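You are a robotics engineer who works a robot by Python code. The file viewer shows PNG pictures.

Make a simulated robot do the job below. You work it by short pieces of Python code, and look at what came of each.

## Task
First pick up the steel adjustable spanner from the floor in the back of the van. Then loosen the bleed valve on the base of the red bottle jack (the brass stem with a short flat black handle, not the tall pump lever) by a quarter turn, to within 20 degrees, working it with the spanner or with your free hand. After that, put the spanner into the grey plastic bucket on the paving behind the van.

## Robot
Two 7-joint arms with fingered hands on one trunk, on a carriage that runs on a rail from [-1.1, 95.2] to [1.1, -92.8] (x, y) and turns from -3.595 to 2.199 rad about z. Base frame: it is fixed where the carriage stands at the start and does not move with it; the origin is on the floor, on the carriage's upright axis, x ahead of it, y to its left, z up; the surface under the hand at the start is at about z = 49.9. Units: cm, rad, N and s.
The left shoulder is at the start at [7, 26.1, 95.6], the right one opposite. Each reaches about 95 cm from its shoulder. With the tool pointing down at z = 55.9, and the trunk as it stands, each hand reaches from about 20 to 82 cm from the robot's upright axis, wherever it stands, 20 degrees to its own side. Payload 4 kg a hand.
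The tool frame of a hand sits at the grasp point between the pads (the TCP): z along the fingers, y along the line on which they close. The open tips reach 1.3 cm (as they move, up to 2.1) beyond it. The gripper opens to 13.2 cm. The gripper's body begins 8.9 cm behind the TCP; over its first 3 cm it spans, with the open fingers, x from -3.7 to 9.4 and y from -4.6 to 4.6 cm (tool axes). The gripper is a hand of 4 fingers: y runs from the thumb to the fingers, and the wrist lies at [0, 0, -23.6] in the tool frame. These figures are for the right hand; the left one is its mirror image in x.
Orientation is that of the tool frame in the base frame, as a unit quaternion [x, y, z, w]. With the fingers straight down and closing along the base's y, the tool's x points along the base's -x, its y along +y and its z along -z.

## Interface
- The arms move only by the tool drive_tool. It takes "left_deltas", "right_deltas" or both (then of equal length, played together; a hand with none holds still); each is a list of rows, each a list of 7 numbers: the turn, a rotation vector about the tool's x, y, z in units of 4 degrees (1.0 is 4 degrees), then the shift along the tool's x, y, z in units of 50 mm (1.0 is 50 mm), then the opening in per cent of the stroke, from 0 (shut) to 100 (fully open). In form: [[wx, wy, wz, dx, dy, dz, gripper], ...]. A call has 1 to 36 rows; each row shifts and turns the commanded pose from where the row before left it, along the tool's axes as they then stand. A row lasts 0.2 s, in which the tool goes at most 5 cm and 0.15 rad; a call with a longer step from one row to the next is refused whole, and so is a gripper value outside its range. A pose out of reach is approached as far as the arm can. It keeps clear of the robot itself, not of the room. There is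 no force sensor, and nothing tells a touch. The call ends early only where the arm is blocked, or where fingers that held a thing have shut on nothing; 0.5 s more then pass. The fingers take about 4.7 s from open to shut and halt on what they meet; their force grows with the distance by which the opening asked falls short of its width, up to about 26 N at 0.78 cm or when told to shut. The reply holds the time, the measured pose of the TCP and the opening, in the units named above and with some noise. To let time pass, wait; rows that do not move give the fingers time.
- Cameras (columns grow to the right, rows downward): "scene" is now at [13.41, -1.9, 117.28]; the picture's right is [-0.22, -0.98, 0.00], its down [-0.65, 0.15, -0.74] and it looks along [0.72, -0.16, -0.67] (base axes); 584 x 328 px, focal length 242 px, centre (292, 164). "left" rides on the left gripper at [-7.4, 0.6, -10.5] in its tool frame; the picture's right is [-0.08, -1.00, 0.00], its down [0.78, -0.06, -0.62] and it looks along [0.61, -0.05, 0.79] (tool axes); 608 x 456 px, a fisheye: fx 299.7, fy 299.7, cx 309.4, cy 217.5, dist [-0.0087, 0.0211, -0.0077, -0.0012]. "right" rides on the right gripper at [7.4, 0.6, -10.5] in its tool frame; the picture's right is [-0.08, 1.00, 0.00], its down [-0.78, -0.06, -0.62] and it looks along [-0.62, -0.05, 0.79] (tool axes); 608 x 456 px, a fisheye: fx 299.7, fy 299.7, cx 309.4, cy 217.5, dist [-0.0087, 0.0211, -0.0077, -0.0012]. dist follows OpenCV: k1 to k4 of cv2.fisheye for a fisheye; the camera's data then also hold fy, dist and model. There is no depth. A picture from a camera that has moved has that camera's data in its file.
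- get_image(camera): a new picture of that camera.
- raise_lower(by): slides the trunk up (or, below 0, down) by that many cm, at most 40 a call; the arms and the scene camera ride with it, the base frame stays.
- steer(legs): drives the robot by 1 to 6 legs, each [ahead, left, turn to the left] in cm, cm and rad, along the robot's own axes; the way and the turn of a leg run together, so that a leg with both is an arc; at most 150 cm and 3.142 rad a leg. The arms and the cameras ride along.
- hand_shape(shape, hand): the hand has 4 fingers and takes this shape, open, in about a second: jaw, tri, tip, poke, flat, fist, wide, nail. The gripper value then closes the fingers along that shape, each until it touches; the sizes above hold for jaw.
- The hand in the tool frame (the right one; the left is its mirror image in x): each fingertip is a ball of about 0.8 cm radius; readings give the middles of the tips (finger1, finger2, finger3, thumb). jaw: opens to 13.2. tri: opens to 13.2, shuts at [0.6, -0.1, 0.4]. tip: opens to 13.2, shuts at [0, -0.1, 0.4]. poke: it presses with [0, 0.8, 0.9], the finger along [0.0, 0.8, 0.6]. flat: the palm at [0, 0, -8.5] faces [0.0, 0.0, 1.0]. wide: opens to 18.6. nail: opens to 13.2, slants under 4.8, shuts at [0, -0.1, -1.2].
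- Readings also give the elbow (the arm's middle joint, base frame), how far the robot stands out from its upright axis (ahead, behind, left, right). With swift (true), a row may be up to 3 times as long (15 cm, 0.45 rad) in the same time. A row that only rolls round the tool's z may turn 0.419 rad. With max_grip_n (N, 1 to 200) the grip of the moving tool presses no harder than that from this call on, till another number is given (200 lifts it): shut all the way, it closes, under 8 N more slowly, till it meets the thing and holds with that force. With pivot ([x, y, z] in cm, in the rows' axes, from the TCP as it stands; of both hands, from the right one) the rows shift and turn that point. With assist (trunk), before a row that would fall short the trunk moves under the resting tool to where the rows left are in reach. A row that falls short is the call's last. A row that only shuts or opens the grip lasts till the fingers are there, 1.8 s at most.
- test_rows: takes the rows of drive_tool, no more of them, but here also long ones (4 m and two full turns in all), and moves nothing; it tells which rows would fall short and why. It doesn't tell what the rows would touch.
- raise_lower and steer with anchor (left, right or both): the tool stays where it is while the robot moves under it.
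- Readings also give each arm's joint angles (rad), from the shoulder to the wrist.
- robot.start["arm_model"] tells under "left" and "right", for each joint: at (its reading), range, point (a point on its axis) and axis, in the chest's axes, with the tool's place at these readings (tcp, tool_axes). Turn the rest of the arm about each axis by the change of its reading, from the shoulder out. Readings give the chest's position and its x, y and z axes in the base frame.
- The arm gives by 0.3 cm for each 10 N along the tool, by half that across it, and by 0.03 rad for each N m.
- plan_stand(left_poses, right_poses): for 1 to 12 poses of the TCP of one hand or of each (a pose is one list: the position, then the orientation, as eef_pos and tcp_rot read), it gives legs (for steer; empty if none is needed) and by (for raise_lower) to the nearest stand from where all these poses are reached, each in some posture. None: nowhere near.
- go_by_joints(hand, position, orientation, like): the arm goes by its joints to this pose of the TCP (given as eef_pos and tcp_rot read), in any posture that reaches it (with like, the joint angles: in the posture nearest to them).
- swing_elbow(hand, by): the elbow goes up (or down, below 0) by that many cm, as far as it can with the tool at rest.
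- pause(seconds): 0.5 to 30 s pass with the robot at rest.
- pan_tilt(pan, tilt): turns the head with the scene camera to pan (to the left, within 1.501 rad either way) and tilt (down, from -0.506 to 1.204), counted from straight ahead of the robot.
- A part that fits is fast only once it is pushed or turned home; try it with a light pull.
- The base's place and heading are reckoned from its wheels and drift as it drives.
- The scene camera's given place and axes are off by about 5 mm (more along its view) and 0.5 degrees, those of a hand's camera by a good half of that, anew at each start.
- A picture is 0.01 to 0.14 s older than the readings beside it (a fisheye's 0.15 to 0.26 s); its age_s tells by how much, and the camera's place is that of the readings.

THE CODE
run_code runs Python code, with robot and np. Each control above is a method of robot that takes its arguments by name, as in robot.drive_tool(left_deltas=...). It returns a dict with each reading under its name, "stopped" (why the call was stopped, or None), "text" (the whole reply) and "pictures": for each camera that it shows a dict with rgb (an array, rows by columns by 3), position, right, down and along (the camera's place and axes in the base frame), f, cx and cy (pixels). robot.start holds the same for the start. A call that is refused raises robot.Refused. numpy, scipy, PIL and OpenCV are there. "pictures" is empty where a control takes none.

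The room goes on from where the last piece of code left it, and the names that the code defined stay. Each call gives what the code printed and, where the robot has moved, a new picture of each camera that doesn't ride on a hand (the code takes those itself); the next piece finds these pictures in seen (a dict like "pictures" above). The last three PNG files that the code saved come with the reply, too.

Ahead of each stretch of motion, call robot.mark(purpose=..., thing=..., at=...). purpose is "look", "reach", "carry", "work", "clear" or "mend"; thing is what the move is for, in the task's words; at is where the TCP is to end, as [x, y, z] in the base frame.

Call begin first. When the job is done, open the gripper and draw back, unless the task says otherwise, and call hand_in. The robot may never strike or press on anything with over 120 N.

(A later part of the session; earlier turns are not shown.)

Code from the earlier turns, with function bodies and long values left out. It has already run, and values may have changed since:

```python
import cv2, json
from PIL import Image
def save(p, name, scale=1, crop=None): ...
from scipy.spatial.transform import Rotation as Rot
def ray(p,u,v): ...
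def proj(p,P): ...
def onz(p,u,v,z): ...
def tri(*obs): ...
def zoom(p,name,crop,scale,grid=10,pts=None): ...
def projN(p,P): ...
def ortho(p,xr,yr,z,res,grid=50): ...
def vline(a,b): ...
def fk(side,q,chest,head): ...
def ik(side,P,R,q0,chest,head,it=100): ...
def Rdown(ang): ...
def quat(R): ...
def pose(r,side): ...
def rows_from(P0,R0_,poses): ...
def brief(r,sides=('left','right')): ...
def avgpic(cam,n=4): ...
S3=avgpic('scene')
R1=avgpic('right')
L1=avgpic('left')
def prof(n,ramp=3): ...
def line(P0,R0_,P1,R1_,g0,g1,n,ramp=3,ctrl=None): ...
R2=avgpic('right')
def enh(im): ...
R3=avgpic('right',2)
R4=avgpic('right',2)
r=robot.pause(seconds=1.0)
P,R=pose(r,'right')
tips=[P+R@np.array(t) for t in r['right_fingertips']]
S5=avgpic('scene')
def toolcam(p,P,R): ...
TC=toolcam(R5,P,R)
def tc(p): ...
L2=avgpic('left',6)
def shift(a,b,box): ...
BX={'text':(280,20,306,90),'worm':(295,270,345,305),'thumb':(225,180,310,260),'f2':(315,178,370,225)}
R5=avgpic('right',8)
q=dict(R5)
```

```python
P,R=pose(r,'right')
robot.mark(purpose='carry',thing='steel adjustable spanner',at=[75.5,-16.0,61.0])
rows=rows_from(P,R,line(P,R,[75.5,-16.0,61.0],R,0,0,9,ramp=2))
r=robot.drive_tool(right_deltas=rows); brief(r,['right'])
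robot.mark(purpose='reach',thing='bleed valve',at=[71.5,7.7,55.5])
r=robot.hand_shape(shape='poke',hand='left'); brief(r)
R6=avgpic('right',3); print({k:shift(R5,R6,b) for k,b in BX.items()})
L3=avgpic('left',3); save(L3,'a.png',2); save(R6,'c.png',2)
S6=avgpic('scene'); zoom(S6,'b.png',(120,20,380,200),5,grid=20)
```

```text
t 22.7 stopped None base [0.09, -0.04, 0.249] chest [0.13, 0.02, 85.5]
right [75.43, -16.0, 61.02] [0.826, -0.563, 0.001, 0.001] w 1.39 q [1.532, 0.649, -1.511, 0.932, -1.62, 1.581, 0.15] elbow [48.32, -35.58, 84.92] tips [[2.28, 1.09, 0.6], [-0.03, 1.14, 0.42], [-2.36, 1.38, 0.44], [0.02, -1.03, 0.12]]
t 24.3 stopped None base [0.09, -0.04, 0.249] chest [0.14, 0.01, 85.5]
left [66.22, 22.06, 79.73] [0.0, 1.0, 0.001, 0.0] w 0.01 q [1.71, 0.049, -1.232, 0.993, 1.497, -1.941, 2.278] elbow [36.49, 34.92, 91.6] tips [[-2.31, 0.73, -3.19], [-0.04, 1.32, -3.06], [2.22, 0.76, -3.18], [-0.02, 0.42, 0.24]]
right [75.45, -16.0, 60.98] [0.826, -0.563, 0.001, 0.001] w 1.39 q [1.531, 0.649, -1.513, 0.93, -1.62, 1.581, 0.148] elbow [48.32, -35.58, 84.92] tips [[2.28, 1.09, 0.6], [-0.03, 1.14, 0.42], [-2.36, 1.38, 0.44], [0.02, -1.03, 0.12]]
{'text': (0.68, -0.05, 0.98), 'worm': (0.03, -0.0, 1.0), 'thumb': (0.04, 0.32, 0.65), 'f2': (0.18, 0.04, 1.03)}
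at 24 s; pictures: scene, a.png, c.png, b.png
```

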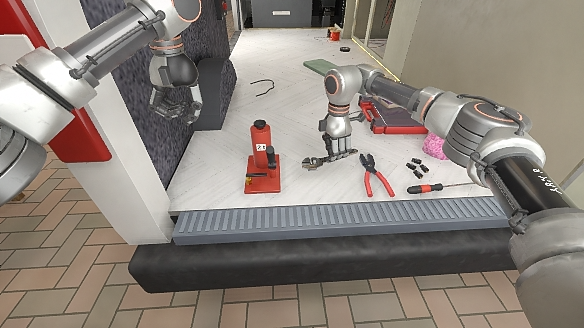

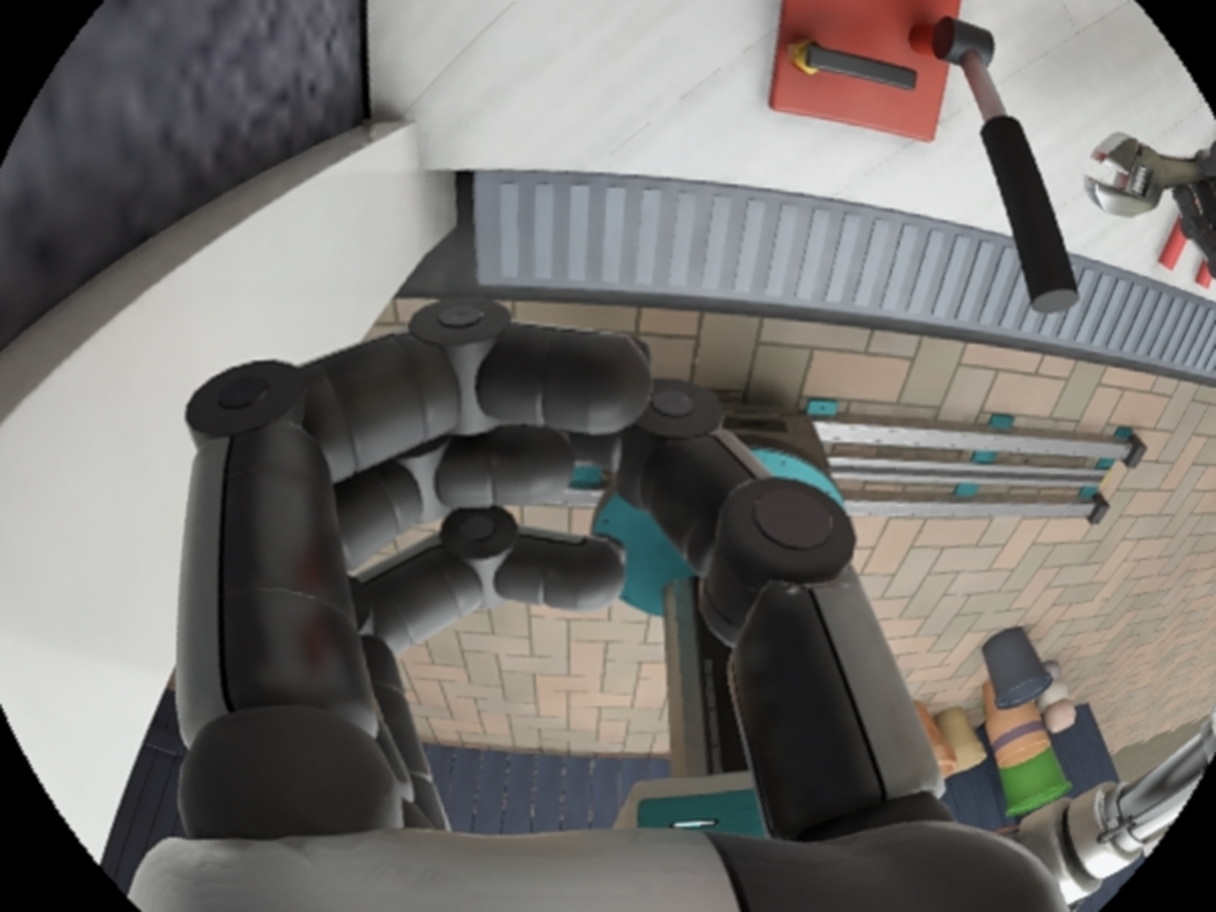

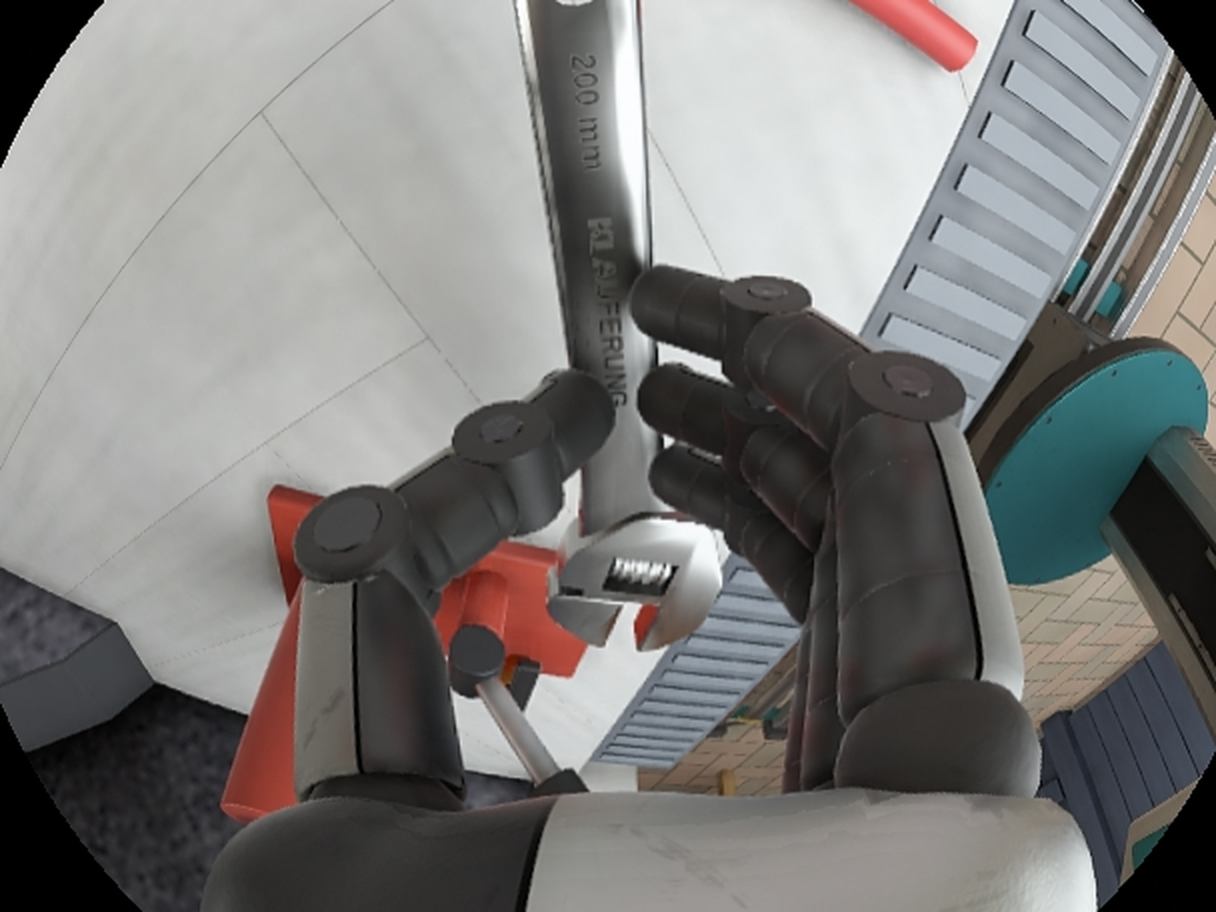

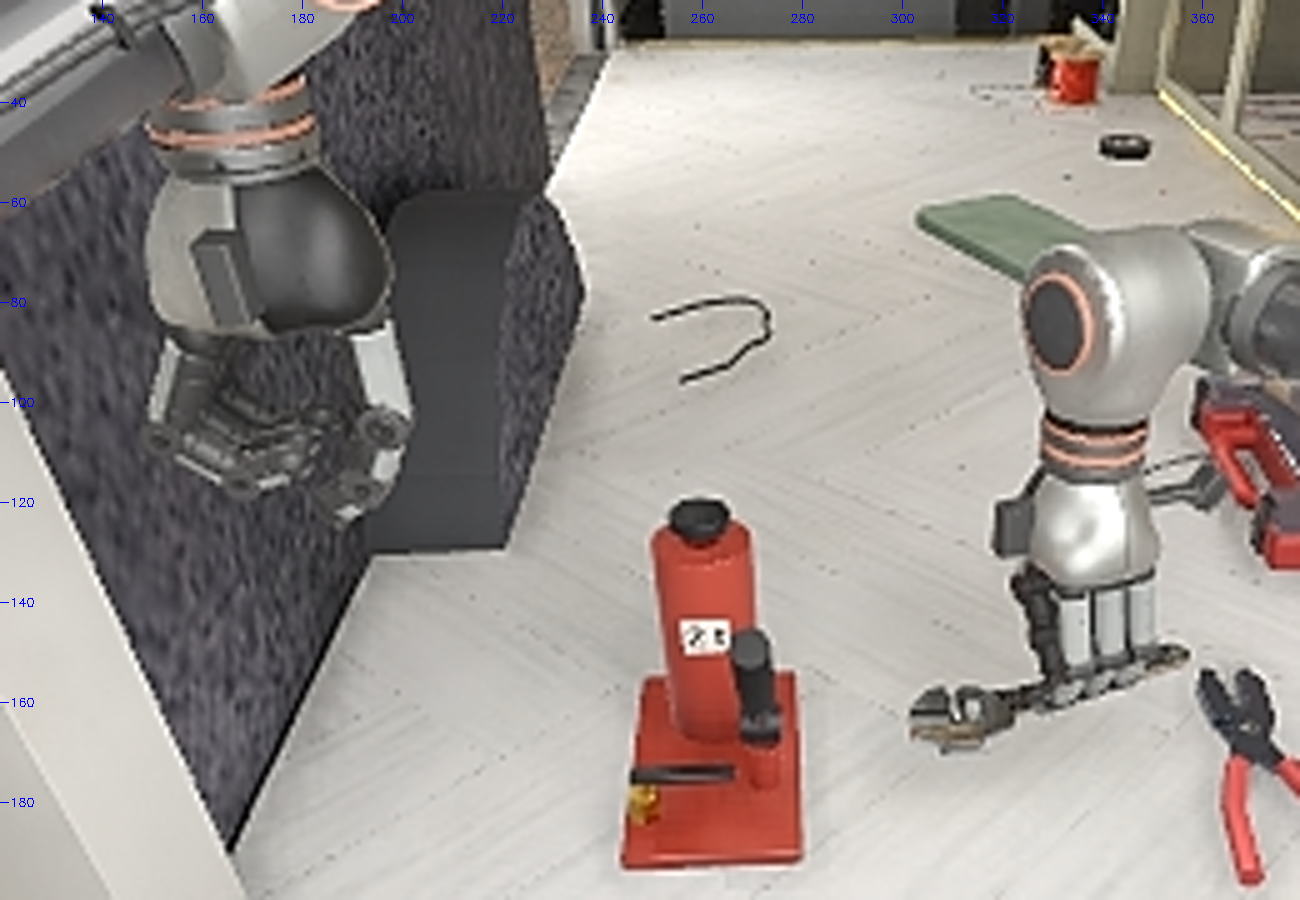

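```python
PL,RL=pose(r,'left'); TL=toolcam(L3,PL,RL); print(TL['position'])
def onx(p,u,v,x):
    o,d=ray(p,u,v); return o+d*(x-o[0])/d[0]
print('thumb DIP',onx(TL,336,202,-1.05),'thumb PIP',onx(TL,390,261,-1.15),'thumb base',onx(TL,428,405,-0.5))
print('f1 DIP',onx(TL,230,159,-3.15),'f1 PIP',onx(TL,121,197,-3.2),'f1 base',onx(TL,145,400,-2.3),'f3 DIP',onx(TL,238,264,1.45))
TS=toolcam(S6,PL,RL)
for nm,uv,x in (('tDIP',(192,117.5),1),('tPIP',(196,105),1.1),('tbase',(194,86),0),('f3DIP',(168,116),3.1),('f3PIP',(151.5,107.5),3.2),('f3base',(156,87),2.3)): print(nm,onx(TS,*uv,x))
print('handle root top',*tri((S3,245.7,174),(L1,403,27),(R1,536.5,157.3)))
print('handle tip top',*tri((S3,266.3,173.2),(L1,457,39.3),(R2,284,372.5)))
print('hex',*tri((S3,247.8,180.5),(L1,402.5,28),(R1,527,151.5)))
Image.fromarray(np.hstack([ortho(p,(68.,84.),(2.,16.),55.5,0.03,grid=2) for p in (R1,L3,S6)])).save('a.png')
```

```text
[ -7.45   0.66 -10.52]
thumb DIP [-1.05 -0.8  -1.33] thumb PIP [-1.15 -2.26 -4.4 ] thumb base [-0.5  -2.73 -8.7 ]
f1 DIP [-3.15  2.83 -2.34] f1 PIP [-3.2   5.45 -4.71] f1 base [-2.3   3.13 -9.35] f3 DIP [ 1.45  2.88 -2.49]
tDIP [ 1.   -1.01 -1.19]
tPIP [ 1.1 -2.7 -4.3]
tbase [ 0.   -2.95 -8.2 ]
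f3DIP [ 3.1   3.22 -2.79]
f3PIP [ 3.2   5.97 -4.92]
f3base [ 2.3   3.96 -9.01]
handle root top [73.99 12.41 55.22] [0.27, 0.09, 0.24]
handle tip top [74.01  5.71 55.48] [0.14, 0.13, 0.08]
hex [73.89 11.91 52.82] [0.3, 0.21, 0.22]
at 24 s; pictures: a.png
```

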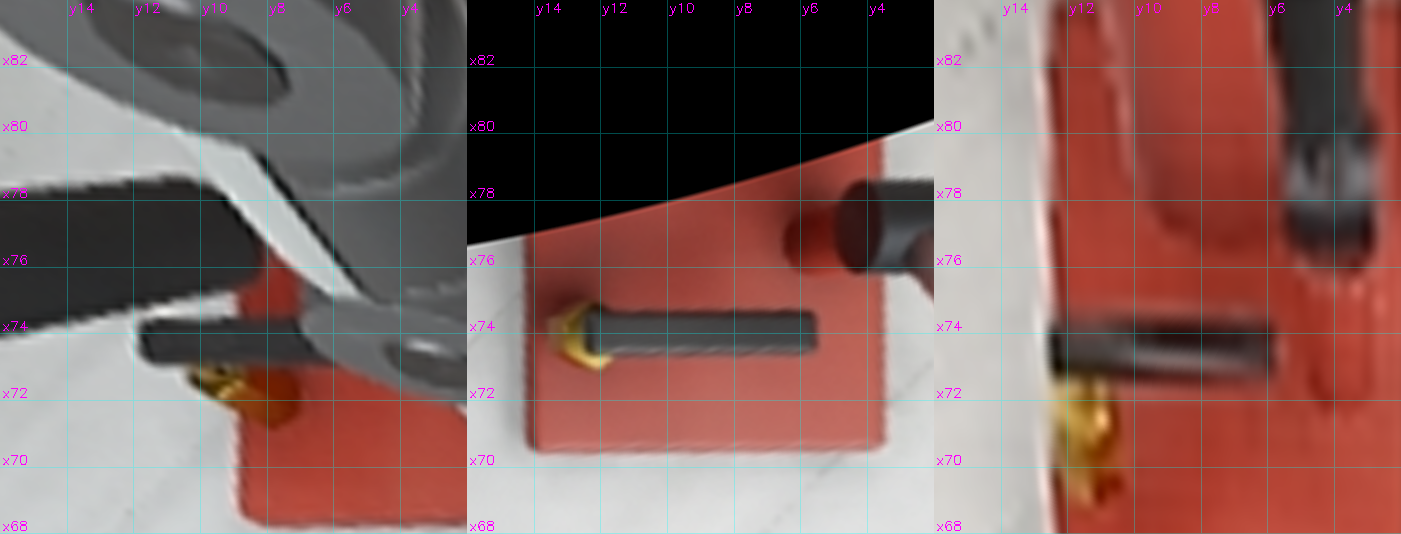

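```python
def seg(a,b,ra,rb,n): return [(np.array(a)+(np.array(b)-np.array(a))*s,ra+(rb-ra)*s) for s in np.linspace(0,1,n)]
TIP=np.array([0,0.42,0.24])
sp=seg(TIP,(0,-0.9,-1.3),0.9,1.0,3)
nth=len(sp)
sp+=seg((0,-1.3,-2.06),(0,-2.5,-4.35),1.05,1.2,4)+seg((0,-2.5,-4.35),(0,-2.9,-8.5),1.2,1.2,5)
for x in (-2.3,0,2.3):
    sp+=seg((x,0.75,-3.2),(x,3.0,-2.5),0.85,0.95,3)+seg((x,3.0,-2.5),(x,5.7,-4.8),0.95,1.1,4)+seg((x,5.7,-4.8),(x,3.6,-9.2),1.1,1.1,5)
for x in (-2.2,0,2.6):
    for y in (-2.7,0,2.7):
        for z in (-10.3,-12.5,-14.5): sp.append((np.array([x,y,z]),2.1))
sp+=seg((-7.9,0.6,-11.2),(-3,0.6,-15),2.3,1.5,4)+seg((0,0,-16),(0,0,-23.6),3.4,5.2,4)
SP=np.array([s[0] for s in sp]);SR=np.array([s[1] for s in sp])
def dseg(X,a,b):
    a=np.array(a,float);b=np.array(b,float);t=np.clip((X-a)@(b-a)/((b-a)@(b-a)),0,1);return np.linalg.norm(X-a-t[...,None]*(b-a),axis=-1)
def dbox(X,lo,hi):
    d=np.maximum(np.array(lo)-X,X-np.array(hi)); return np.linalg.norm(np.maximum(d,0),axis=-1)+np.minimum(d.max(-1),0)
def dcyl(X,c,rad,top):
    d=np.stack([np.linalg.norm(X[...,:2]-np.array(c),axis=-1)-rad,X[...,2]-top],-1); return np.linalg.norm(np.maximum(d,0),axis=-1)+np.minimum(d.max(-1),0)
VA=np.array([74.0,11.8,55.05])
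def clear(P,R,th):
    X=P+SP@R.T; o={}
    o['body']=(np.minimum(dcyl(X,(84.7,7.4),3.3,66.6),dcyl(X,(84.7,7.4),2.1,68.5))-SR).min()
    o['lever']=(np.minimum(dseg(X,(77,3.8,57.4),(66.9,3.6,70.1))-1.2,dseg(X,(77,2.6,57.3),(77,4.8,57.3))-1.45)-SR).min()
    o['floor']=(X[:,2]-SR-51.0).min()
    o['pillar']=(dbox(X,(55.5,35.5,0),(68,50,200))-SR).min()
    Y=(X-VA)@Rot.from_euler('z',th,degrees=True).as_matrix()
    dv=np.minimum(dbox(Y,(-0.6,-0.6,-0.3),(6.1,0.6,0.3)),dcyl(Y,(0,0),1.1,-2))-SR
    o['valve']=dv[nth:].min(); o['tip']=dv[:nth].min()
    return o
def tippos(th,rc=4.3,off=1.5,z=55.05):
    t=np.radians(th); return np.array([VA[0]+rc*np.cos(t)+off*np.sin(t),VA[1]+rc*np.sin(t)-off*np.cos(t),z])
def Rtilt(yaw,lean,az): # wrist leans by 'lean' toward heading az
    a=np.radians(az); return Rot.from_rotvec(np.radians(lean)*np.array([-np.sin(a),np.cos(a),0])).as_matrix()@Rdown(yaw)
res=[]
for yaw in range(-120,181,15):
  for lean in (10,20,30,40,50):
    for az in range(75,211,15):
        R=Rtilt(yaw,lean,az); cs=[clear(tippos(th,off=o)-R@TIP,R,th) for th,o in ((-90,2.7),(-90,1.5),(-68,1.5),(-45,1.5),(-22,1.5),(0,1.5))]
        m={k:round(min(c[k] for c in cs),1) for k in cs[0]}
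        res.append((min(m['body'],m['lever'],m['floor'],m['valve']+0.6),yaw,lean,az,m))
res.sort(key=lambda x:-x[0])
for x in res[:45]: print(x[0],x[1:4],{k:float(v) for k,v in x[4].items()},'distal',Rtilt(*x[1:4])@np.array([0,.65,.76]))
```

```text
0.8 (180, 20, 120) {'body': 0.9, 'lever': 0.8, 'floor': 3.1, 'pillar': 14.1, 'valve': 0.2, 'tip': -0.3} distal [-0.51 -0.24 -0.83]
0.7 (165, 20, 120) {'body': 1.2, 'lever': 0.7, 'floor': 3.1, 'pillar': 14.2, 'valve': 0.1, 'tip': -0.2} distal [-0.48 -0.08 -0.87]
0.6 (30, 30, 120) {'body': 0.8, 'lever': 0.9, 'floor': 3.1, 'pillar': 10.4, 'valve': -0.0, 'tip': -0.0} distal [ 0.75 -0.   -0.66]
0.6 (45, 30, 135) {'body': 1.2, 'lever': 0.6, 'floor': 3.1, 'pillar': 11.9, 'valve': -0.0, 'tip': -0.0} distal [ 0.73  0.19 -0.66]
0.6 (165, 20, 105) {'body': 0.6, 'lever': 0.6, 'floor': 3.1, 'pillar': 14.2, 'valve': 0.2, 'tip': -0.3} distal [-0.56 -0.1  -0.83]
0.6 (180, 30, 90) {'body': 0.7, 'lever': 1.2, 'floor': 3.1, 'pillar': 11.3, 'valve': -0.0, 'tip': -0.6} distal [-0.65 -0.38 -0.66]
0.5 (15, 40, 120) {'body': 1.0, 'lever': 0.8, 'floor': 3.1, 'pillar': 7.1, 'valve': -0.1, 'tip': -0.2} distal [ 0.85 -0.22 -0.47]
0.5 (180, 40, 75) {'body': 0.6, 'lever': 1.3, 'floor': 3.1, 'pillar': 10.1, 'valve': -0.1, 'tip': -0.8} distal [-0.77 -0.43 -0.47]
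0.4 (150, 20, 105) {'body': 0.8, 'lever': 0.4, 'floor': 3.1, 'pillar': 14.3, 'valve': 0.1, 'tip': -0.2} distal [-0.49  0.05 -0.87]
0.4 (180, 20, 135) {'body': 1.3, 'lever': 0.4, 'floor': 3.1, 'pillar': 14.3, 'valve': 0.1, 'tip': -0.2} distal [-0.45 -0.2  -0.87]
0.3 (30, 30, 105) {'body': 0.3, 'lever': 1.0, 'floor': 3.1, 'pillar': 10.3, 'valve': -0.3, 'tip': -0.0} distal [ 0.67 -0.06 -0.74]
0.3 (45, 30, 120) {'body': 0.6, 'lever': 1.2, 'floor': 3.1, 'pillar': 10.5, 'valve': -0.3, 'tip': -0.0} distal [ 0.66  0.11 -0.74]
0.3 (60, 30, 135) {'body': 0.9, 'lever': 0.5, 'floor': 3.1, 'pillar': 12.0, 'valve': -0.3, 'tip': -0.0} distal [ 0.61  0.28 -0.74]
0.3 (90, 30, 90) {'body': 0.6, 'lever': 0.3, 'floor': 3.1, 'pillar': 11.6, 'valve': -0.2, 'tip': -0.0} distal [ 0.    0.18 -0.98]
0.3 (105, 30, 105) {'body': 1.9, 'lever': 0.3, 'floor': 3.1, 'pillar': 10.6, 'valve': -0.2, 'tip': -0.0} distal [-0.05  0.18 -0.98]
0.3 (120, 30, 120) {'body': 2.3, 'lever': 0.3, 'floor': 3.1, 'pillar': 10.7, 'valve': -0.2, 'tip': -0.0} distal [-0.09  0.16 -0.98]
0.3 (135, 30, 135) {'body': 2.3, 'lever': 0.3, 'floor': 3.1, 'pillar': 12.0, 'valve': -0.2, 'tip': -0.0} distal [-0.13  0.13 -0.98]
0.3 (150, 20, 90) {'body': 0.4, 'lever': 0.3, 'floor': 3.1, 'pillar': 15.1, 'valve': 0.2, 'tip': -0.3} distal [-0.56  0.05 -0.83]
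0.3 (165, 30, 90) {'body': 0.8, 'lever': 0.9, 'floor': 3.1, 'pillar': 11.4, 'valve': -0.3, 'tip': -0.4} distal [-0.63 -0.23 -0.74]
0.3 (180, 20, 105) {'body': 0.3, 'lever': 0.7, 'floor': 3.1, 'pillar': 14.1, 'valve': 0.3, 'tip': -0.4} distal [-0.58 -0.26 -0.77]
0.3 (180, 30, 105) {'body': 1.7, 'lever': 1.2, 'floor': 3.1, 'pillar': 10.5, 'valve': -0.3, 'tip': -0.4} distal [-0.55 -0.39 -0.74]
0.2 (0, 40, 120) {'body': 0.6, 'lever': 0.2, 'floor': 3.1, 'pillar': 7.0, 'valve': -0.1, 'tip': -0.5} distal [ 0.86 -0.36 -0.37]
0.2 (30, 40, 135) {'body': 1.9, 'lever': 0.2, 'floor': 3.1, 'pillar': 9.4, 'valve': -0.1, 'tip': -0.0} distal [ 0.88  0.01 -0.47]
0.19999999999999996 (-30, 40, 105) {'body': 0.3, 'lever': 0.6, 'floor': 3.1, 'pillar': 6.7, 'valve': -0.4, 'tip': -0.8} distal [ 0.66 -0.69 -0.29]
0.19999999999999996 (15, 50, 135) {'body': 2.5, 'lever': 0.5, 'floor': 3.1, 'pillar': 7.2, 'valve': -0.4, 'tip': -0.4} distal [ 0.96 -0.16 -0.24]
0.19999999999999996 (90, 30, 105) {'body': 1.1, 'lever': 0.4, 'floor': 3.1, 'pillar': 10.6, 'valve': -0.4, 'tip': -0.0} distal [ 0.12  0.2  -0.97]
0.19999999999999996 (105, 30, 90) {'body': 0.9, 'lever': 0.2, 'floor': 3.1, 'pillar': 11.6, 'valve': -0.4, 'tip': -0.0} distal [-0.17  0.16 -0.97]
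0.19999999999999996 (105, 30, 120) {'body': 2.7, 'lever': 0.3, 'floor': 3.1, 'pillar': 10.7, 'valve': -0.4, 'tip': -0.0} distal [ 0.06  0.23 -0.97]
0.19999999999999996 (120, 30, 105) {'body': 1.9, 'lever': 0.3, 'floor': 3.1, 'pillar': 10.6, 'valve': -0.4, 'tip': -0.0} distal [-0.2   0.11 -0.97]
0.19999999999999996 (120, 30, 135) {'body': 2.5, 'lever': 0.2, 'floor': 3.1, 'pillar': 12.0, 'valve': -0.4, 'tip': -0.0} distal [ 0.    0.23 -0.97]
0.19999999999999996 (135, 30, 120) {'body': 2.0, 'lever': 0.4, 'floor': 3.1, 'pillar': 10.6, 'valve': -0.4, 'tip': -0.0} distal [-0.23  0.06 -0.97]
0.19999999999999996 (150, 30, 135) {'body': 2.2, 'lever': 0.5, 'floor': 3.1, 'pillar': 11.9, 'valve': -0.4, 'tip': -0.0} distal [-0.23 -0.   -0.97]
0.1 (135, 20, 90) {'body': 0.2, 'lever': 0.1, 'floor': 3.1, 'pillar': 15.1, 'valve': 0.1, 'tip': -0.2} distal [-0.46  0.17 -0.87]
0.1 (135, 20, 105) {'body': 0.8, 'lever': 0.1, 'floor': 3.1, 'pillar': 14.3, 'valve': 0.2, 'tip': -0.1} distal [-0.38  0.18 -0.91]
0.1 (150, 20, 120) {'body': 1.1, 'lever': 0.1, 'floor': 3.1, 'pillar': 14.3, 'valve': 0.2, 'tip': -0.2} distal [-0.42  0.07 -0.91]
0.09999999999999998 (-120, 40, 90) {'body': 1.8, 'lever': 0.1, 'floor': 3.1, 'pillar': 7.7, 'valve': -0.5, 'tip': -1.0} distal [-0.32 -0.92 -0.22]
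0.09999999999999998 (-120, 50, 120) {'body': 2.8, 'lever': 0.8, 'floor': 3.1, 'pillar': 4.0, 'valve': -0.5, 'tip': -1.0} distal [-0.09 -0.97 -0.24]
0.09999999999999998 (-105, 40, 105) {'body': 1.7, 'lever': 0.1, 'floor': 3.1, 'pillar': 6.8, 'valve': -0.5, 'tip': -1.0} distal [-0.08 -0.97 -0.22]
0.09999999999999998 (-30, 40, 120) {'body': 1.1, 'lever': 0.4, 'floor': 3.1, 'pillar': 6.8, 'valve': -0.5, 'tip': -0.9} distal [ 0.74 -0.63 -0.22]
0.09999999999999998 (-30, 50, 90) {'body': 0.1, 'lever': 1.1, 'floor': 3.1, 'pillar': 4.8, 'valve': -0.5, 'tip': -0.9} distal [ 0.56 -0.79 -0.24]
0.09999999999999998 (-15, 50, 105) {'body': 0.8, 'lever': 1.4, 'floor': 3.1, 'pillar': 3.9, 'valve': -0.5, 'tip': -0.8} distal [ 0.75 -0.62 -0.24]
0.09999999999999998 (0, 50, 120) {'body': 1.7, 'lever': 1.5, 'floor': 3.1, 'pillar': 4.3, 'valve': -0.5, 'tip': -0.8} distal [ 0.88 -0.4  -0.24]
0.09999999999999998 (60, 30, 120) {'body': 0.1, 'lever': 0.9, 'floor': 3.1, 'pillar': 10.6, 'valve': -0.5, 'tip': -0.0} distal [ 0.54  0.2  -0.82]
0.09999999999999998 (75, 30, 135) {'body': 0.9, 'lever': 0.6, 'floor': 3.1, 'pillar': 12.0, 'valve': -0.5, 'tip': -0.0} distal [ 0.47  0.33 -0.82]
0.09999999999999998 (90, 30, 150) {'body': 1.9, 'lever': 0.1, 'floor': 3.1, 'pillar': 14.4, 'valve': -0.5, 'tip': -0.0} distal [ 0.37  0.44 -0.82]
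at 24 s; pictures: none, as the robot has not moved
```

```python
from scipy.optimize import differential_evolution
nth=4
def arc(x,rc,z,n=7,end=0):
    Ra,Rb=Rtilt(*x[:3]),Rtilt(*x[3:]); rv=Rot.from_matrix(Rb@Ra.T).as_rotvec(); out=[(tippos(-90,rc,2.5,z)-Ra@TIP,Ra,-90)]
    for s in np.linspace(0,1,n):
        R=Rot.from_rotvec(rv*s).as_matrix()@Ra; th=-90+(90+end)*s; out.append((tippos(th,rc,1.5,z)-R@TIP,R,th))
    return out
def score(x,rc,z,verbose=False):
    ps=arc(x,rc,z); cs=[clear(*p) for p in ps]; m={k:round(float(min(c[k] for c in cs)),2) for k in cs[0]}
    rot=np.linalg.norm(Rot.from_matrix(ps[0][1]@Rdown(90).T).as_rotvec())+np.linalg.norm(Rot.from_matrix(ps[0][1]@ps[-1][1].T).as_rotvec())
    steep=min(-(p[1]@np.array([0,.65,.76]))[2] for p in ps)
    if verbose: print(np.round(x),m,'rot',round(rot,2),'steep',round(steep,2))
    return -(min(m['body']-0.3,m['lever'],m['valve']+1.0,m['pillar']-6)+min(m['tip']+0.1,0)*2-0.15*rot+2*min(steep-0.7,0))
for rc in (3.4,3.8):
    for b in ([(0,100),(10,50),(75,200)]*2,[(80,200),(10,50),(75,200)]*2):
        o=differential_evolution(score,b,args=(rc,55.15),maxiter=25,popsize=8,seed=1,polish=False); print(rc,end=' ');score(o.x,rc,55.15,True)
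```

```text
3.4 [ 27.  18.  98.  46.  34. 125.] {'body': 1.62, 'lever': 1.35, 'floor': 3.25, 'pillar': 9.41, 'valve': 0.37, 'tip': -0.0} rot 1.57 steep 0.69
3.4 [167.  26. 130. 168.  15. 137.] {'body': 1.65, 'lever': 1.34, 'floor': 3.25, 'pillar': 13.81, 'valve': 0.28, 'tip': -0.09} rot 1.6 steep 0.88
3.8 [ 30.  22. 114.  40.  34. 120.] {'body': 1.53, 'lever': 1.29, 'floor': 3.25, 'pillar': 9.03, 'valve': 0.25, 'tip': -0.0} rot 1.38 steep 0.69
3.8 [175.  26. 133. 171.  19. 131.] {'body': 1.71, 'lever': 1.18, 'floor': 3.25, 'pillar': 14.13, 'valve': 0.16, 'tip': -0.12} rot 1.68 steep 0.88
at 24 s; pictures: none, as the robot has not moved
```

```python
def dsock(X):
    d=np.stack([np.hypot(X[...,0]-77.1,X[...,2]-57.2)-1.35,np.abs(X[...,1]-3.7)-1.5],-1); return np.linalg.norm(np.maximum(d,0),axis=-1)+np.minimum(d.max(-1),0)
def clear(P,R,th,detail=False):
    X=P+SP@R.T; D={}
    D['body']=np.minimum(dcyl(X,(84.7,7.4),3.3,66.6),dcyl(X,(84.7,7.4),2.1,68.5))-SR
    D['lever']=np.minimum(np.minimum(dseg(X,(77,3.7,57.4),(73,3.7,62.4))-0.7,dseg(X,(73.3,3.7,62.0),(66.9,3.6,70.1))-1.15),dsock(X))-SR
    D['floor']=X[:,2]-SR-51.0
    D['pillar']=dbox(X,(55.5,35.5,0),(68,50,200))-SR
    Y=(X-VA)@Rot.from_euler('z',th,degrees=True).as_matrix()
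    dv=np.minimum(dbox(Y,(-0.6,-0.6,-0.3),(6.1,0.6,0.3)),dcyl(Y,(0,0),1.1,-2))-SR
    D['valve']=dv[nth:]; D['tip']=dv[:nth]
    if detail: return {k:(round(float(v.min()),1),SP[v.argmin()+(nth if k=='valve' else 0)].round(1).tolist()) for k,v in D.items() if k in('body','lever','valve')}
    return {k:v.min() for k,v in D.items()}
for rc in (3.8,):
    for b in ([(0,70),(10,50),(75,200)]*2,[(70,130),(10,50),(75,200)]*2,[(130,200),(10,50),(75,200)]*2):
        o=differential_evolution(score,b,args=(rc,55.15),maxiter=30,popsize=8,seed=1,polish=False); print(rc,end=' ');score(o.x,rc,55.15,True)
        q=np.array(r['left_joint angles'])
        for p in arc(o.x,rc,55.15,3)[1:]:
            q,e=ik('left',p[0],p[1],q,[0.1,0,85.5],0.249); print('   ',clear(*p,detail=True),q,round(e,3),fk('left',q,[0.1,0,85.5],0.249)[2][[3,5]].ravel())
```

```text
3.8 [ 25.  21. 105.  44.  34. 127.] {'body': 1.65, 'lever': 1.34, 'floor': 3.25, 'pillar': 9.69, 'valve': 0.32, 'tip': -0.0} rot 1.59 steep 0.68
    {'body': (3.0, [-2.3, 5.7, -4.8]), 'lever': (1.6, [-2.2, -2.7, -10.3]), 'valve': (0.4, [2.3, 3.0, -2.5])} [ 1.36 -0.17 -1.29  0.72  1.44 -1.34  1.01] 0.0 [37.23 26.99 78.73 69.84 16.1  77.45]
    {'body': (1.7, [-2.3, 5.7, -4.8]), 'lever': (2.0, [-2.3, 0.8, -3.2]), 'valve': (0.5, [2.3, 1.9, -2.8])} [ 1.34 -0.17 -1.26  0.67  1.42 -1.2   1.1 ] 0.0 [37.13 26.91 78.21 70.19 17.6  76.35]
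    {'body': (2.0, [-7.9, 0.6, -11.2]), 'lever': (3.9, [0.0, -0.9, -1.3]), 'valve': (0.8, [2.3, 0.8, -3.2])} [ 1.29 -0.07 -1.24  0.8   1.36 -1.06  1.28] 0.0 [36.54 30.51 76.33 69.48 20.7  74.96]
3.8 [106.  25. 113. 106.  25. 104.] {'body': 1.63, 'lever': 1.24, 'floor': 3.25, 'pillar': 12.34, 'valve': 0.24, 'tip': -0.0} rot 0.59 steep 0.96
    {'body': (4.4, [-7.9, 0.6, -11.2]), 'lever': (1.6, [0.0, -2.5, -4.4]), 'valve': (0.3, [-2.3, 3.0, -2.5])} [ 1.3  -0.09 -1.22  0.88  1.35 -1.28  2.47] 0.0 [36.65 29.78 76.52 68.62 17.1  76.88]
    {'body': (2.6, [-7.9, 0.6, -11.2]), 'lever': (1.2, [0.0, -1.3, -2.1]), 'valve': (0.2, [0.0, 3.0, -2.5])} [ 1.4  -0.25 -1.33  0.48  1.56 -1.25  2.26] 0.048 [37.35 23.85 80.32 70.95 17.36 76.72]
    {'body': (1.8, [-2.2, -2.7, -10.3]), 'lever': (3.4, [0.0, -1.7, -2.8]), 'valve': (0.4, [2.3, 3.0, -2.5])} [ 1.4  -0.22 -1.3   0.48  1.56 -1.28  2.23] 0.131 [37.41 25.08 80.16 71.21 19.75 76.49]
3.8 [156.  23. 117. 152.  18. 158.] {'body': 1.67, 'lever': 1.37, 'floor': 3.25, 'pillar': 14.03, 'valve': 0.37, 'tip': -0.1} rot 1.5 steep 0.9
    {'body': (6.0, [0.0, -2.5, -4.4]), 'lever': (1.8, [2.6, -2.7, -10.3]), 'valve': (1.5, [-2.3, 1.9, -2.8])} [ 1.13 -0.4  -0.31  0.66  0.44 -1.54  3.  ] 0.041 [35.22 19.93 73.7  69.04 17.29 76.86]
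    {'body': (3.2, [0.0, -2.5, -4.4]), 'lever': (1.4, [2.6, 0.0, -10.3]), 'valve': (0.4, [-2.3, 3.0, -2.5])} [ 1.62 -0.4  -2.45  0.39  2.61 -0.99  3.  ] 0.032 [37.06 19.4  84.84 70.04 14.49 77.66]
    {'body': (1.7, [0.0, -2.5, -4.4]), 'lever': (2.7, [2.6, 0.0, -10.3]), 'valve': (0.6, [0.0, 3.0, -2.5])} [ 1.36 -0.4  -0.97  0.3   0.88 -1.23  3.  ] 0.052 [36.53 18.72 80.2  70.45 14.43 77.82]
at 24 s; pictures: none, as the robot has not moved
```

```python
SH=fk('left',r['left_joint angles'],[0.1,0,85.5],0.249)[2][1]; print(SH)
def score2(x,rc,z,verbose=False):
    ps=arc(x,rc,z); cs=[clear(*p) for p in ps]; m={k:round(float(min(c[k] for c in cs)),2) for k in cs[0]}
    rot=np.linalg.norm(Rot.from_matrix(ps[0][1]@Rdown(90).T).as_rotvec())+np.linalg.norm(Rot.from_matrix(ps[0][1]@ps[-1][1].T).as_rotvec())
    steep=min(-(p[1]@np.array([0,.65,.76]))[2] for p in ps)
    reach=max(np.linalg.norm(p[0]-23.6*p[1][:,2]-SH) for p in ps)
    if verbose: print(np.round(x),m,'rot',round(rot,2),'steep',round(steep,2),'reach',round(reach,1))
    return -(min(m['body']-0.3,m['lever'],m['valve']+1.0,m['pillar']-4)+min(m['tip']+0.1,0)*2-0.1*rot+2*min(steep-0.5,0)+min(68.5-reach,0))
for rc in (3.5,4.0):
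    for b in ([(-20,70),(10,60),(75,200)]*2,[(70,130),(10,60),(75,200)]*2):
        o=differential_evolution(score2,b,args=(rc,55.15),maxiter=35,popsize=8,seed=1,polish=False); print(rc,end=' ');score2(o.x,rc,55.15,True)
        q=np.array(r['left_joint angles'])
        for p in arc(o.x,rc,55.15,3)[1:]:
            q,e=ik('left',p[0],p[1],q,[0.1,0,85.5],0.249); print('   ',clear(*p,detail=True),q,round(e,3),fk('left',q,[0.1,0,85.5],0.249)[2][[3,5]].ravel())
```

```text
[ 0.45 27.02 85.5 ]
3.5 [ 34.  23. 123.  26.  36. 136.] {'body': 1.97, 'lever': 1.43, 'floor': 3.25, 'pillar': 10.51, 'valve': 0.43, 'tip': -0.0} rot 1.34 steep 0.49 reach 68.4
    {'body': (4.2, [-2.3, 5.7, -4.8]), 'lever': (1.6, [-2.2, -2.7, -10.3]), 'valve': (0.6, [2.3, 3.0, -2.5])} [ 1.31 -0.03 -1.33  1.01  1.32 -1.24  1.34] 0.0 [36.48 31.78 76.68 66.98 15.9  77.1 ]
    {'body': (2.2, [-2.3, 5.7, -4.8]), 'lever': (1.9, [-2.2, -2.7, -10.3]), 'valve': (0.6, [2.3, 1.9, -2.8])} [ 1.29 -0.04 -1.33  0.97  1.27 -1.11  1.24] 0.0 [36.36 31.56 76.11 67.41 16.78 75.97]
    {'body': (2.2, [-2.3, 3.0, -2.5]), 'lever': (4.1, [-2.3, 0.8, -3.2]), 'valve': (0.9, [0.0, -1.7, -2.8])} [ 1.26  0.02 -1.32  1.    1.24 -0.99  1.13] 0.0 [35.73 33.58 74.99 67.22 19.8  74.49]
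3.5 [102.  43. 150. 113.  57. 184.] {'body': 3.56, 'lever': 0.69, 'floor': 2.18, 'pillar': 14.38, 'valve': -0.33, 'tip': -0.0} rot 1.28 steep 0.6 reach 62.6
    {'body': (8.0, [0.0, 0.4, 0.2]), 'lever': (2.9, [0.0, -2.5, -4.4]), 'valve': (1.0, [-2.3, 3.0, -2.5])} [ 1.11  0.15 -1.34  1.44  0.74 -0.99  2.85] 0.0 [32.5  37.9  69.59 58.52 15.93 72.93]
    {'body': (5.1, [0.0, 0.4, 0.2]), 'lever': (1.0, [-2.2, -2.7, -10.3]), 'valve': (-0.0, [0.0, 3.0, -2.5])} [ 1.05  0.04 -1.35  1.32  0.37 -1.03  3.  ] 0.0 [32.57 33.66 67.53 57.97 11.3  71.16]
    {'body': (3.6, [0.0, 0.4, 0.2]), 'lever': (0.9, [-2.2, -2.7, -10.3]), 'valve': (-0.3, [0.0, 3.0, -2.5])} [ 0.9  -0.09 -1.18  1.15 -0.06 -1.07  3.  ] 0.0 [30.7  28.29 63.56 57.7   8.56 68.37]
4.0 [ 34.  26. 123.  29.  37. 137.] {'body': 1.68, 'lever': 1.28, 'floor': 3.25, 'pillar': 10.56, 'valve': 0.29, 'tip': -0.0} rot 1.32 steep 0.49 reach 68.5
    {'body': (4.2, [-2.3, 5.7, -4.8]), 'lever': (1.5, [-2.2, -2.7, -10.3]), 'valve': (0.4, [2.3, 3.0, -2.5])} [ 1.29 -0.01 -1.33  1.05  1.31 -1.21  1.36] 0.0 [36.23 32.48 76.09 66.5  16.18 76.69]
    {'body': (2.0, [-2.3, 5.7, -4.8]), 'lever': (1.7, [-2.2, -2.7, -10.3]), 'valve': (0.5, [2.3, 1.9, -2.8])} [ 1.29 -0.04 -1.33  0.98  1.26 -1.08  1.26] 0.0 [36.26 31.61 75.77 67.3  16.81 75.62]
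    {'body': (1.9, [-2.3, 3.0, -2.5]), 'lever': (4.0, [0.0, -0.9, -1.3]), 'valve': (0.9, [2.3, 0.8, -3.2])} [ 1.26  0.02 -1.32  1.    1.22 -0.96  1.18] 0.0 [35.7  33.45 74.8  67.22 19.75 74.24]
4.0 [ 98.  44. 151. 114.  56. 182.] {'body': 3.1, 'lever': 0.64, 'floor': 2.14, 'pillar': 14.8, 'valve': -0.39, 'tip': -0.0} rot 1.25 steep 0.62 reach 62.8
    {'body': (8.0, [0.0, 0.4, 0.2]), 'lever': (2.6, [-2.2, -2.7, -10.3]), 'valve': (1.1, [-2.3, 3.0, -2.5])} [ 1.1   0.15 -1.36  1.45  0.71 -0.96  2.79] 0.0 [32.36 37.87 69.31 58.04 15.51 72.51]
    {'body': (4.7, [0.0, 0.4, 0.2]), 'lever': (0.7, [-2.2, -2.7, -10.3]), 'valve': (-0.1, [0.0, 3.0, -2.5])} [ 1.07  0.05 -1.38  1.31  0.38 -0.99  3.  ] 0.0 [32.76 33.97 68.01 58.11 11.43 70.83]
    {'body': (3.1, [0.0, 0.4, 0.2]), 'lever': (1.1, [0.0, -2.7, -10.3]), 'valve': (-0.4, [0.0, 3.0, -2.5])} [ 0.9  -0.09 -1.17  1.14 -0.03 -1.03  3.  ] 0.0 [30.79 28.43 63.68 58.22  9.28 68.48]
at 24 s; pictures: none, as the robot has not moved
```

```python
XA=[34,26,122,30,35,135]; RC=3.7
score2(np.array(XA),RC,55.1,True)
Ra=Rtilt(*XA[:3]);Rb=Rtilt(*XA[3:])
PL,RL=pose(r,'left')
pre=np.array([70.6,9.3,57.0])
path=line(PL,RL,pre-Ra@TIP,Ra,100,100,13,ctrl=[67,17,64])
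for p in path: print(p[0],{k:round(float(v),1) for k,v in clear(p[0],p[1],-90).items()})
rows=rows_from(PL,RL,path)
print(robot.test_rows(left_deltas=rows)['text'])
```

```text
[ 34  26 122  30  35 135] {'body': 1.85, 'lever': 1.51, 'floor': 3.2, 'pillar': 10.55, 'valve': 0.21, 'tip': -0.0} rot 1.29 steep 0.53 reach 68.7
[66.26 21.81 78.95] {'body': 22.8, 'lever': 17.9, 'floor': 26.8, 'pillar': 6.8, 'valve': 27.4, 'tip': 25.4}
[66.35 21.29 77.42] {'body': 21.7, 'lever': 16.7, 'floor': 25.3, 'pillar': 7.2, 'valve': 25.8, 'tip': 23.8}
[66.51 20.48 75.21] {'body': 20.1, 'lever': 15.0, 'floor': 23.1, 'pillar': 7.8, 'valve': 23.6, 'tip': 21.5}
[66.76 19.36 72.42] {'body': 18.3, 'lever': 12.9, 'floor': 20.3, 'pillar': 8.6, 'valve': 20.9, 'tip': 18.6}
[67.06 18.18 69.82] {'body': 16.4, 'lever': 11.0, 'floor': 17.7, 'pillar': 9.6, 'valve': 18.2, 'tip': 15.8}
[67.41 16.94 67.39] {'body': 14.5, 'lever': 9.5, 'floor': 15.2, 'pillar': 10.1, 'valve': 15.5, 'tip': 13.1}
[67.81 15.65 65.14] {'body': 12.7, 'lever': 8.4, 'floor': 13.0, 'pillar': 10.4, 'valve': 12.9, 'tip': 10.6}
[68.25 14.31 63.06] {'body': 11.2, 'lever': 7.0, 'floor': 10.9, 'pillar': 10.8, 'valve': 10.4, 'tip': 8.3}
[68.75 12.9  61.17] {'body': 10.0, 'lever': 5.6, 'floor': 9.0, 'pillar': 11.2, 'valve': 8.2, 'tip': 6.2}
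[69.29 11.45 59.46] {'body': 8.9, 'lever': 4.5, 'floor': 7.3, 'pillar': 11.6, 'valve': 6.0, 'tip': 4.5}
[69.73 10.32 58.29] {'body': 7.7, 'lever': 3.8, 'floor': 6.2, 'pillar': 12.0, 'valve': 4.5, 'tip': 3.4}
[70.04  9.55 57.57] {'body': 6.9, 'lever': 3.0, 'floor': 5.4, 'pillar': 12.2, 'valve': 3.7, 'tip': 2.7}
[70.2   9.16 57.22] {'body': 6.5, 'lever': 2.7, 'floor': 5.1, 'pillar': 12.4, 'valve': 3.1, 'tip': 2.4}
every row is in reach
left fingertips at the last pose, as now bent (base frame): [[71.1, 9.2, 61.1], [70.4, 11.1, 60.0], [68.8, 12.6, 59.1], [70.3, 9.3, 57.1]]
at 24 s; pictures: scene
```

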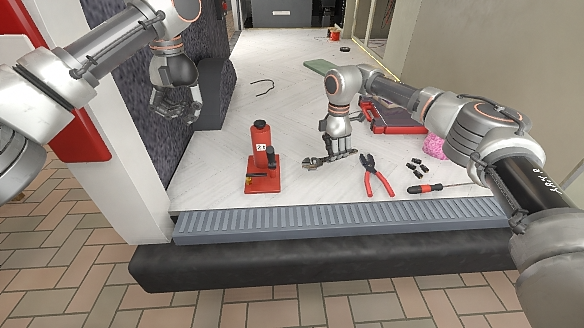

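```python
robot.mark(purpose='reach',thing='bleed valve',at=[float(v) for v in path[-1][0]])
r=robot.drive_tool(left_deltas=rows); brief(r)
PL,RL=pose(r,'left'); tipw=PL+RL@np.array(r['left_fingertips'][3]); print('tip',tipw)
L4=avgpic('left',3); R7=avgpic('right',3); S7=avgpic('scene')
print({k:shift(R6,R7,b) for k,b in BX.items()})
def hpts(th,z=55.4):
    Rz=Rot.from_euler('z',th,degrees=True).as_matrix(); return [np.array([VA[0],VA[1],z])+Rz@np.array(v) for v in ((-0.6,-0.6,0),(-0.6,0.6,0),(6.1,0.6,0),(6.1,-0.6,0))]
zoom(L4,'a.png',(0,0,608,456),2,grid=50,pts=hpts(-90)+[tipw])
zoom(S7,'b.png',(180,90,320,210),8,pts=hpts(-90)+[tipw])
zoom(R7,'c.png',(200,290,340,410),8,pts=hpts(-90)+[tipw])
```

```text
t 27.4 stopped None base [0.09, -0.04, 0.249] chest [0.14, 0.01, 85.52]
left [70.19, 9.22, 57.26] [0.456, 0.862, -0.11, 0.192] w 0.01 q [1.333, 0.098, -1.375, 1.223, 1.367, -1.206, 1.431] elbow [35.82, 36.61, 77.44] tips [[-2.27, 1.12, -3.3], [0.01, 1.15, -3.3], [2.26, 1.08, -3.4], [-0.07, 0.0, 0.2]]
right [75.47, -15.98, 60.94] [0.826, -0.563, 0.001, 0.001] w 1.39 q [1.531, 0.651, -1.513, 0.935, -1.62, 1.58, 0.152] elbow [48.46, -35.15, 84.63] tips [[2.28, 1.09, 0.6], [-0.03, 1.14, 0.42], [-2.36, 1.38, 0.44], [0.02, -1.03, 0.12]]
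tip [70.27  9.09 57.11]
{'text': (0.46, 0.0, 0.99), 'worm': (-0.01, -0.06, 0.94), 'thumb': (-0.07, -0.05, 0.99), 'f2': (0.0, 0.0, 1.0)}
at 27 s; pictures: scene, a.png, b.png, c.png
```

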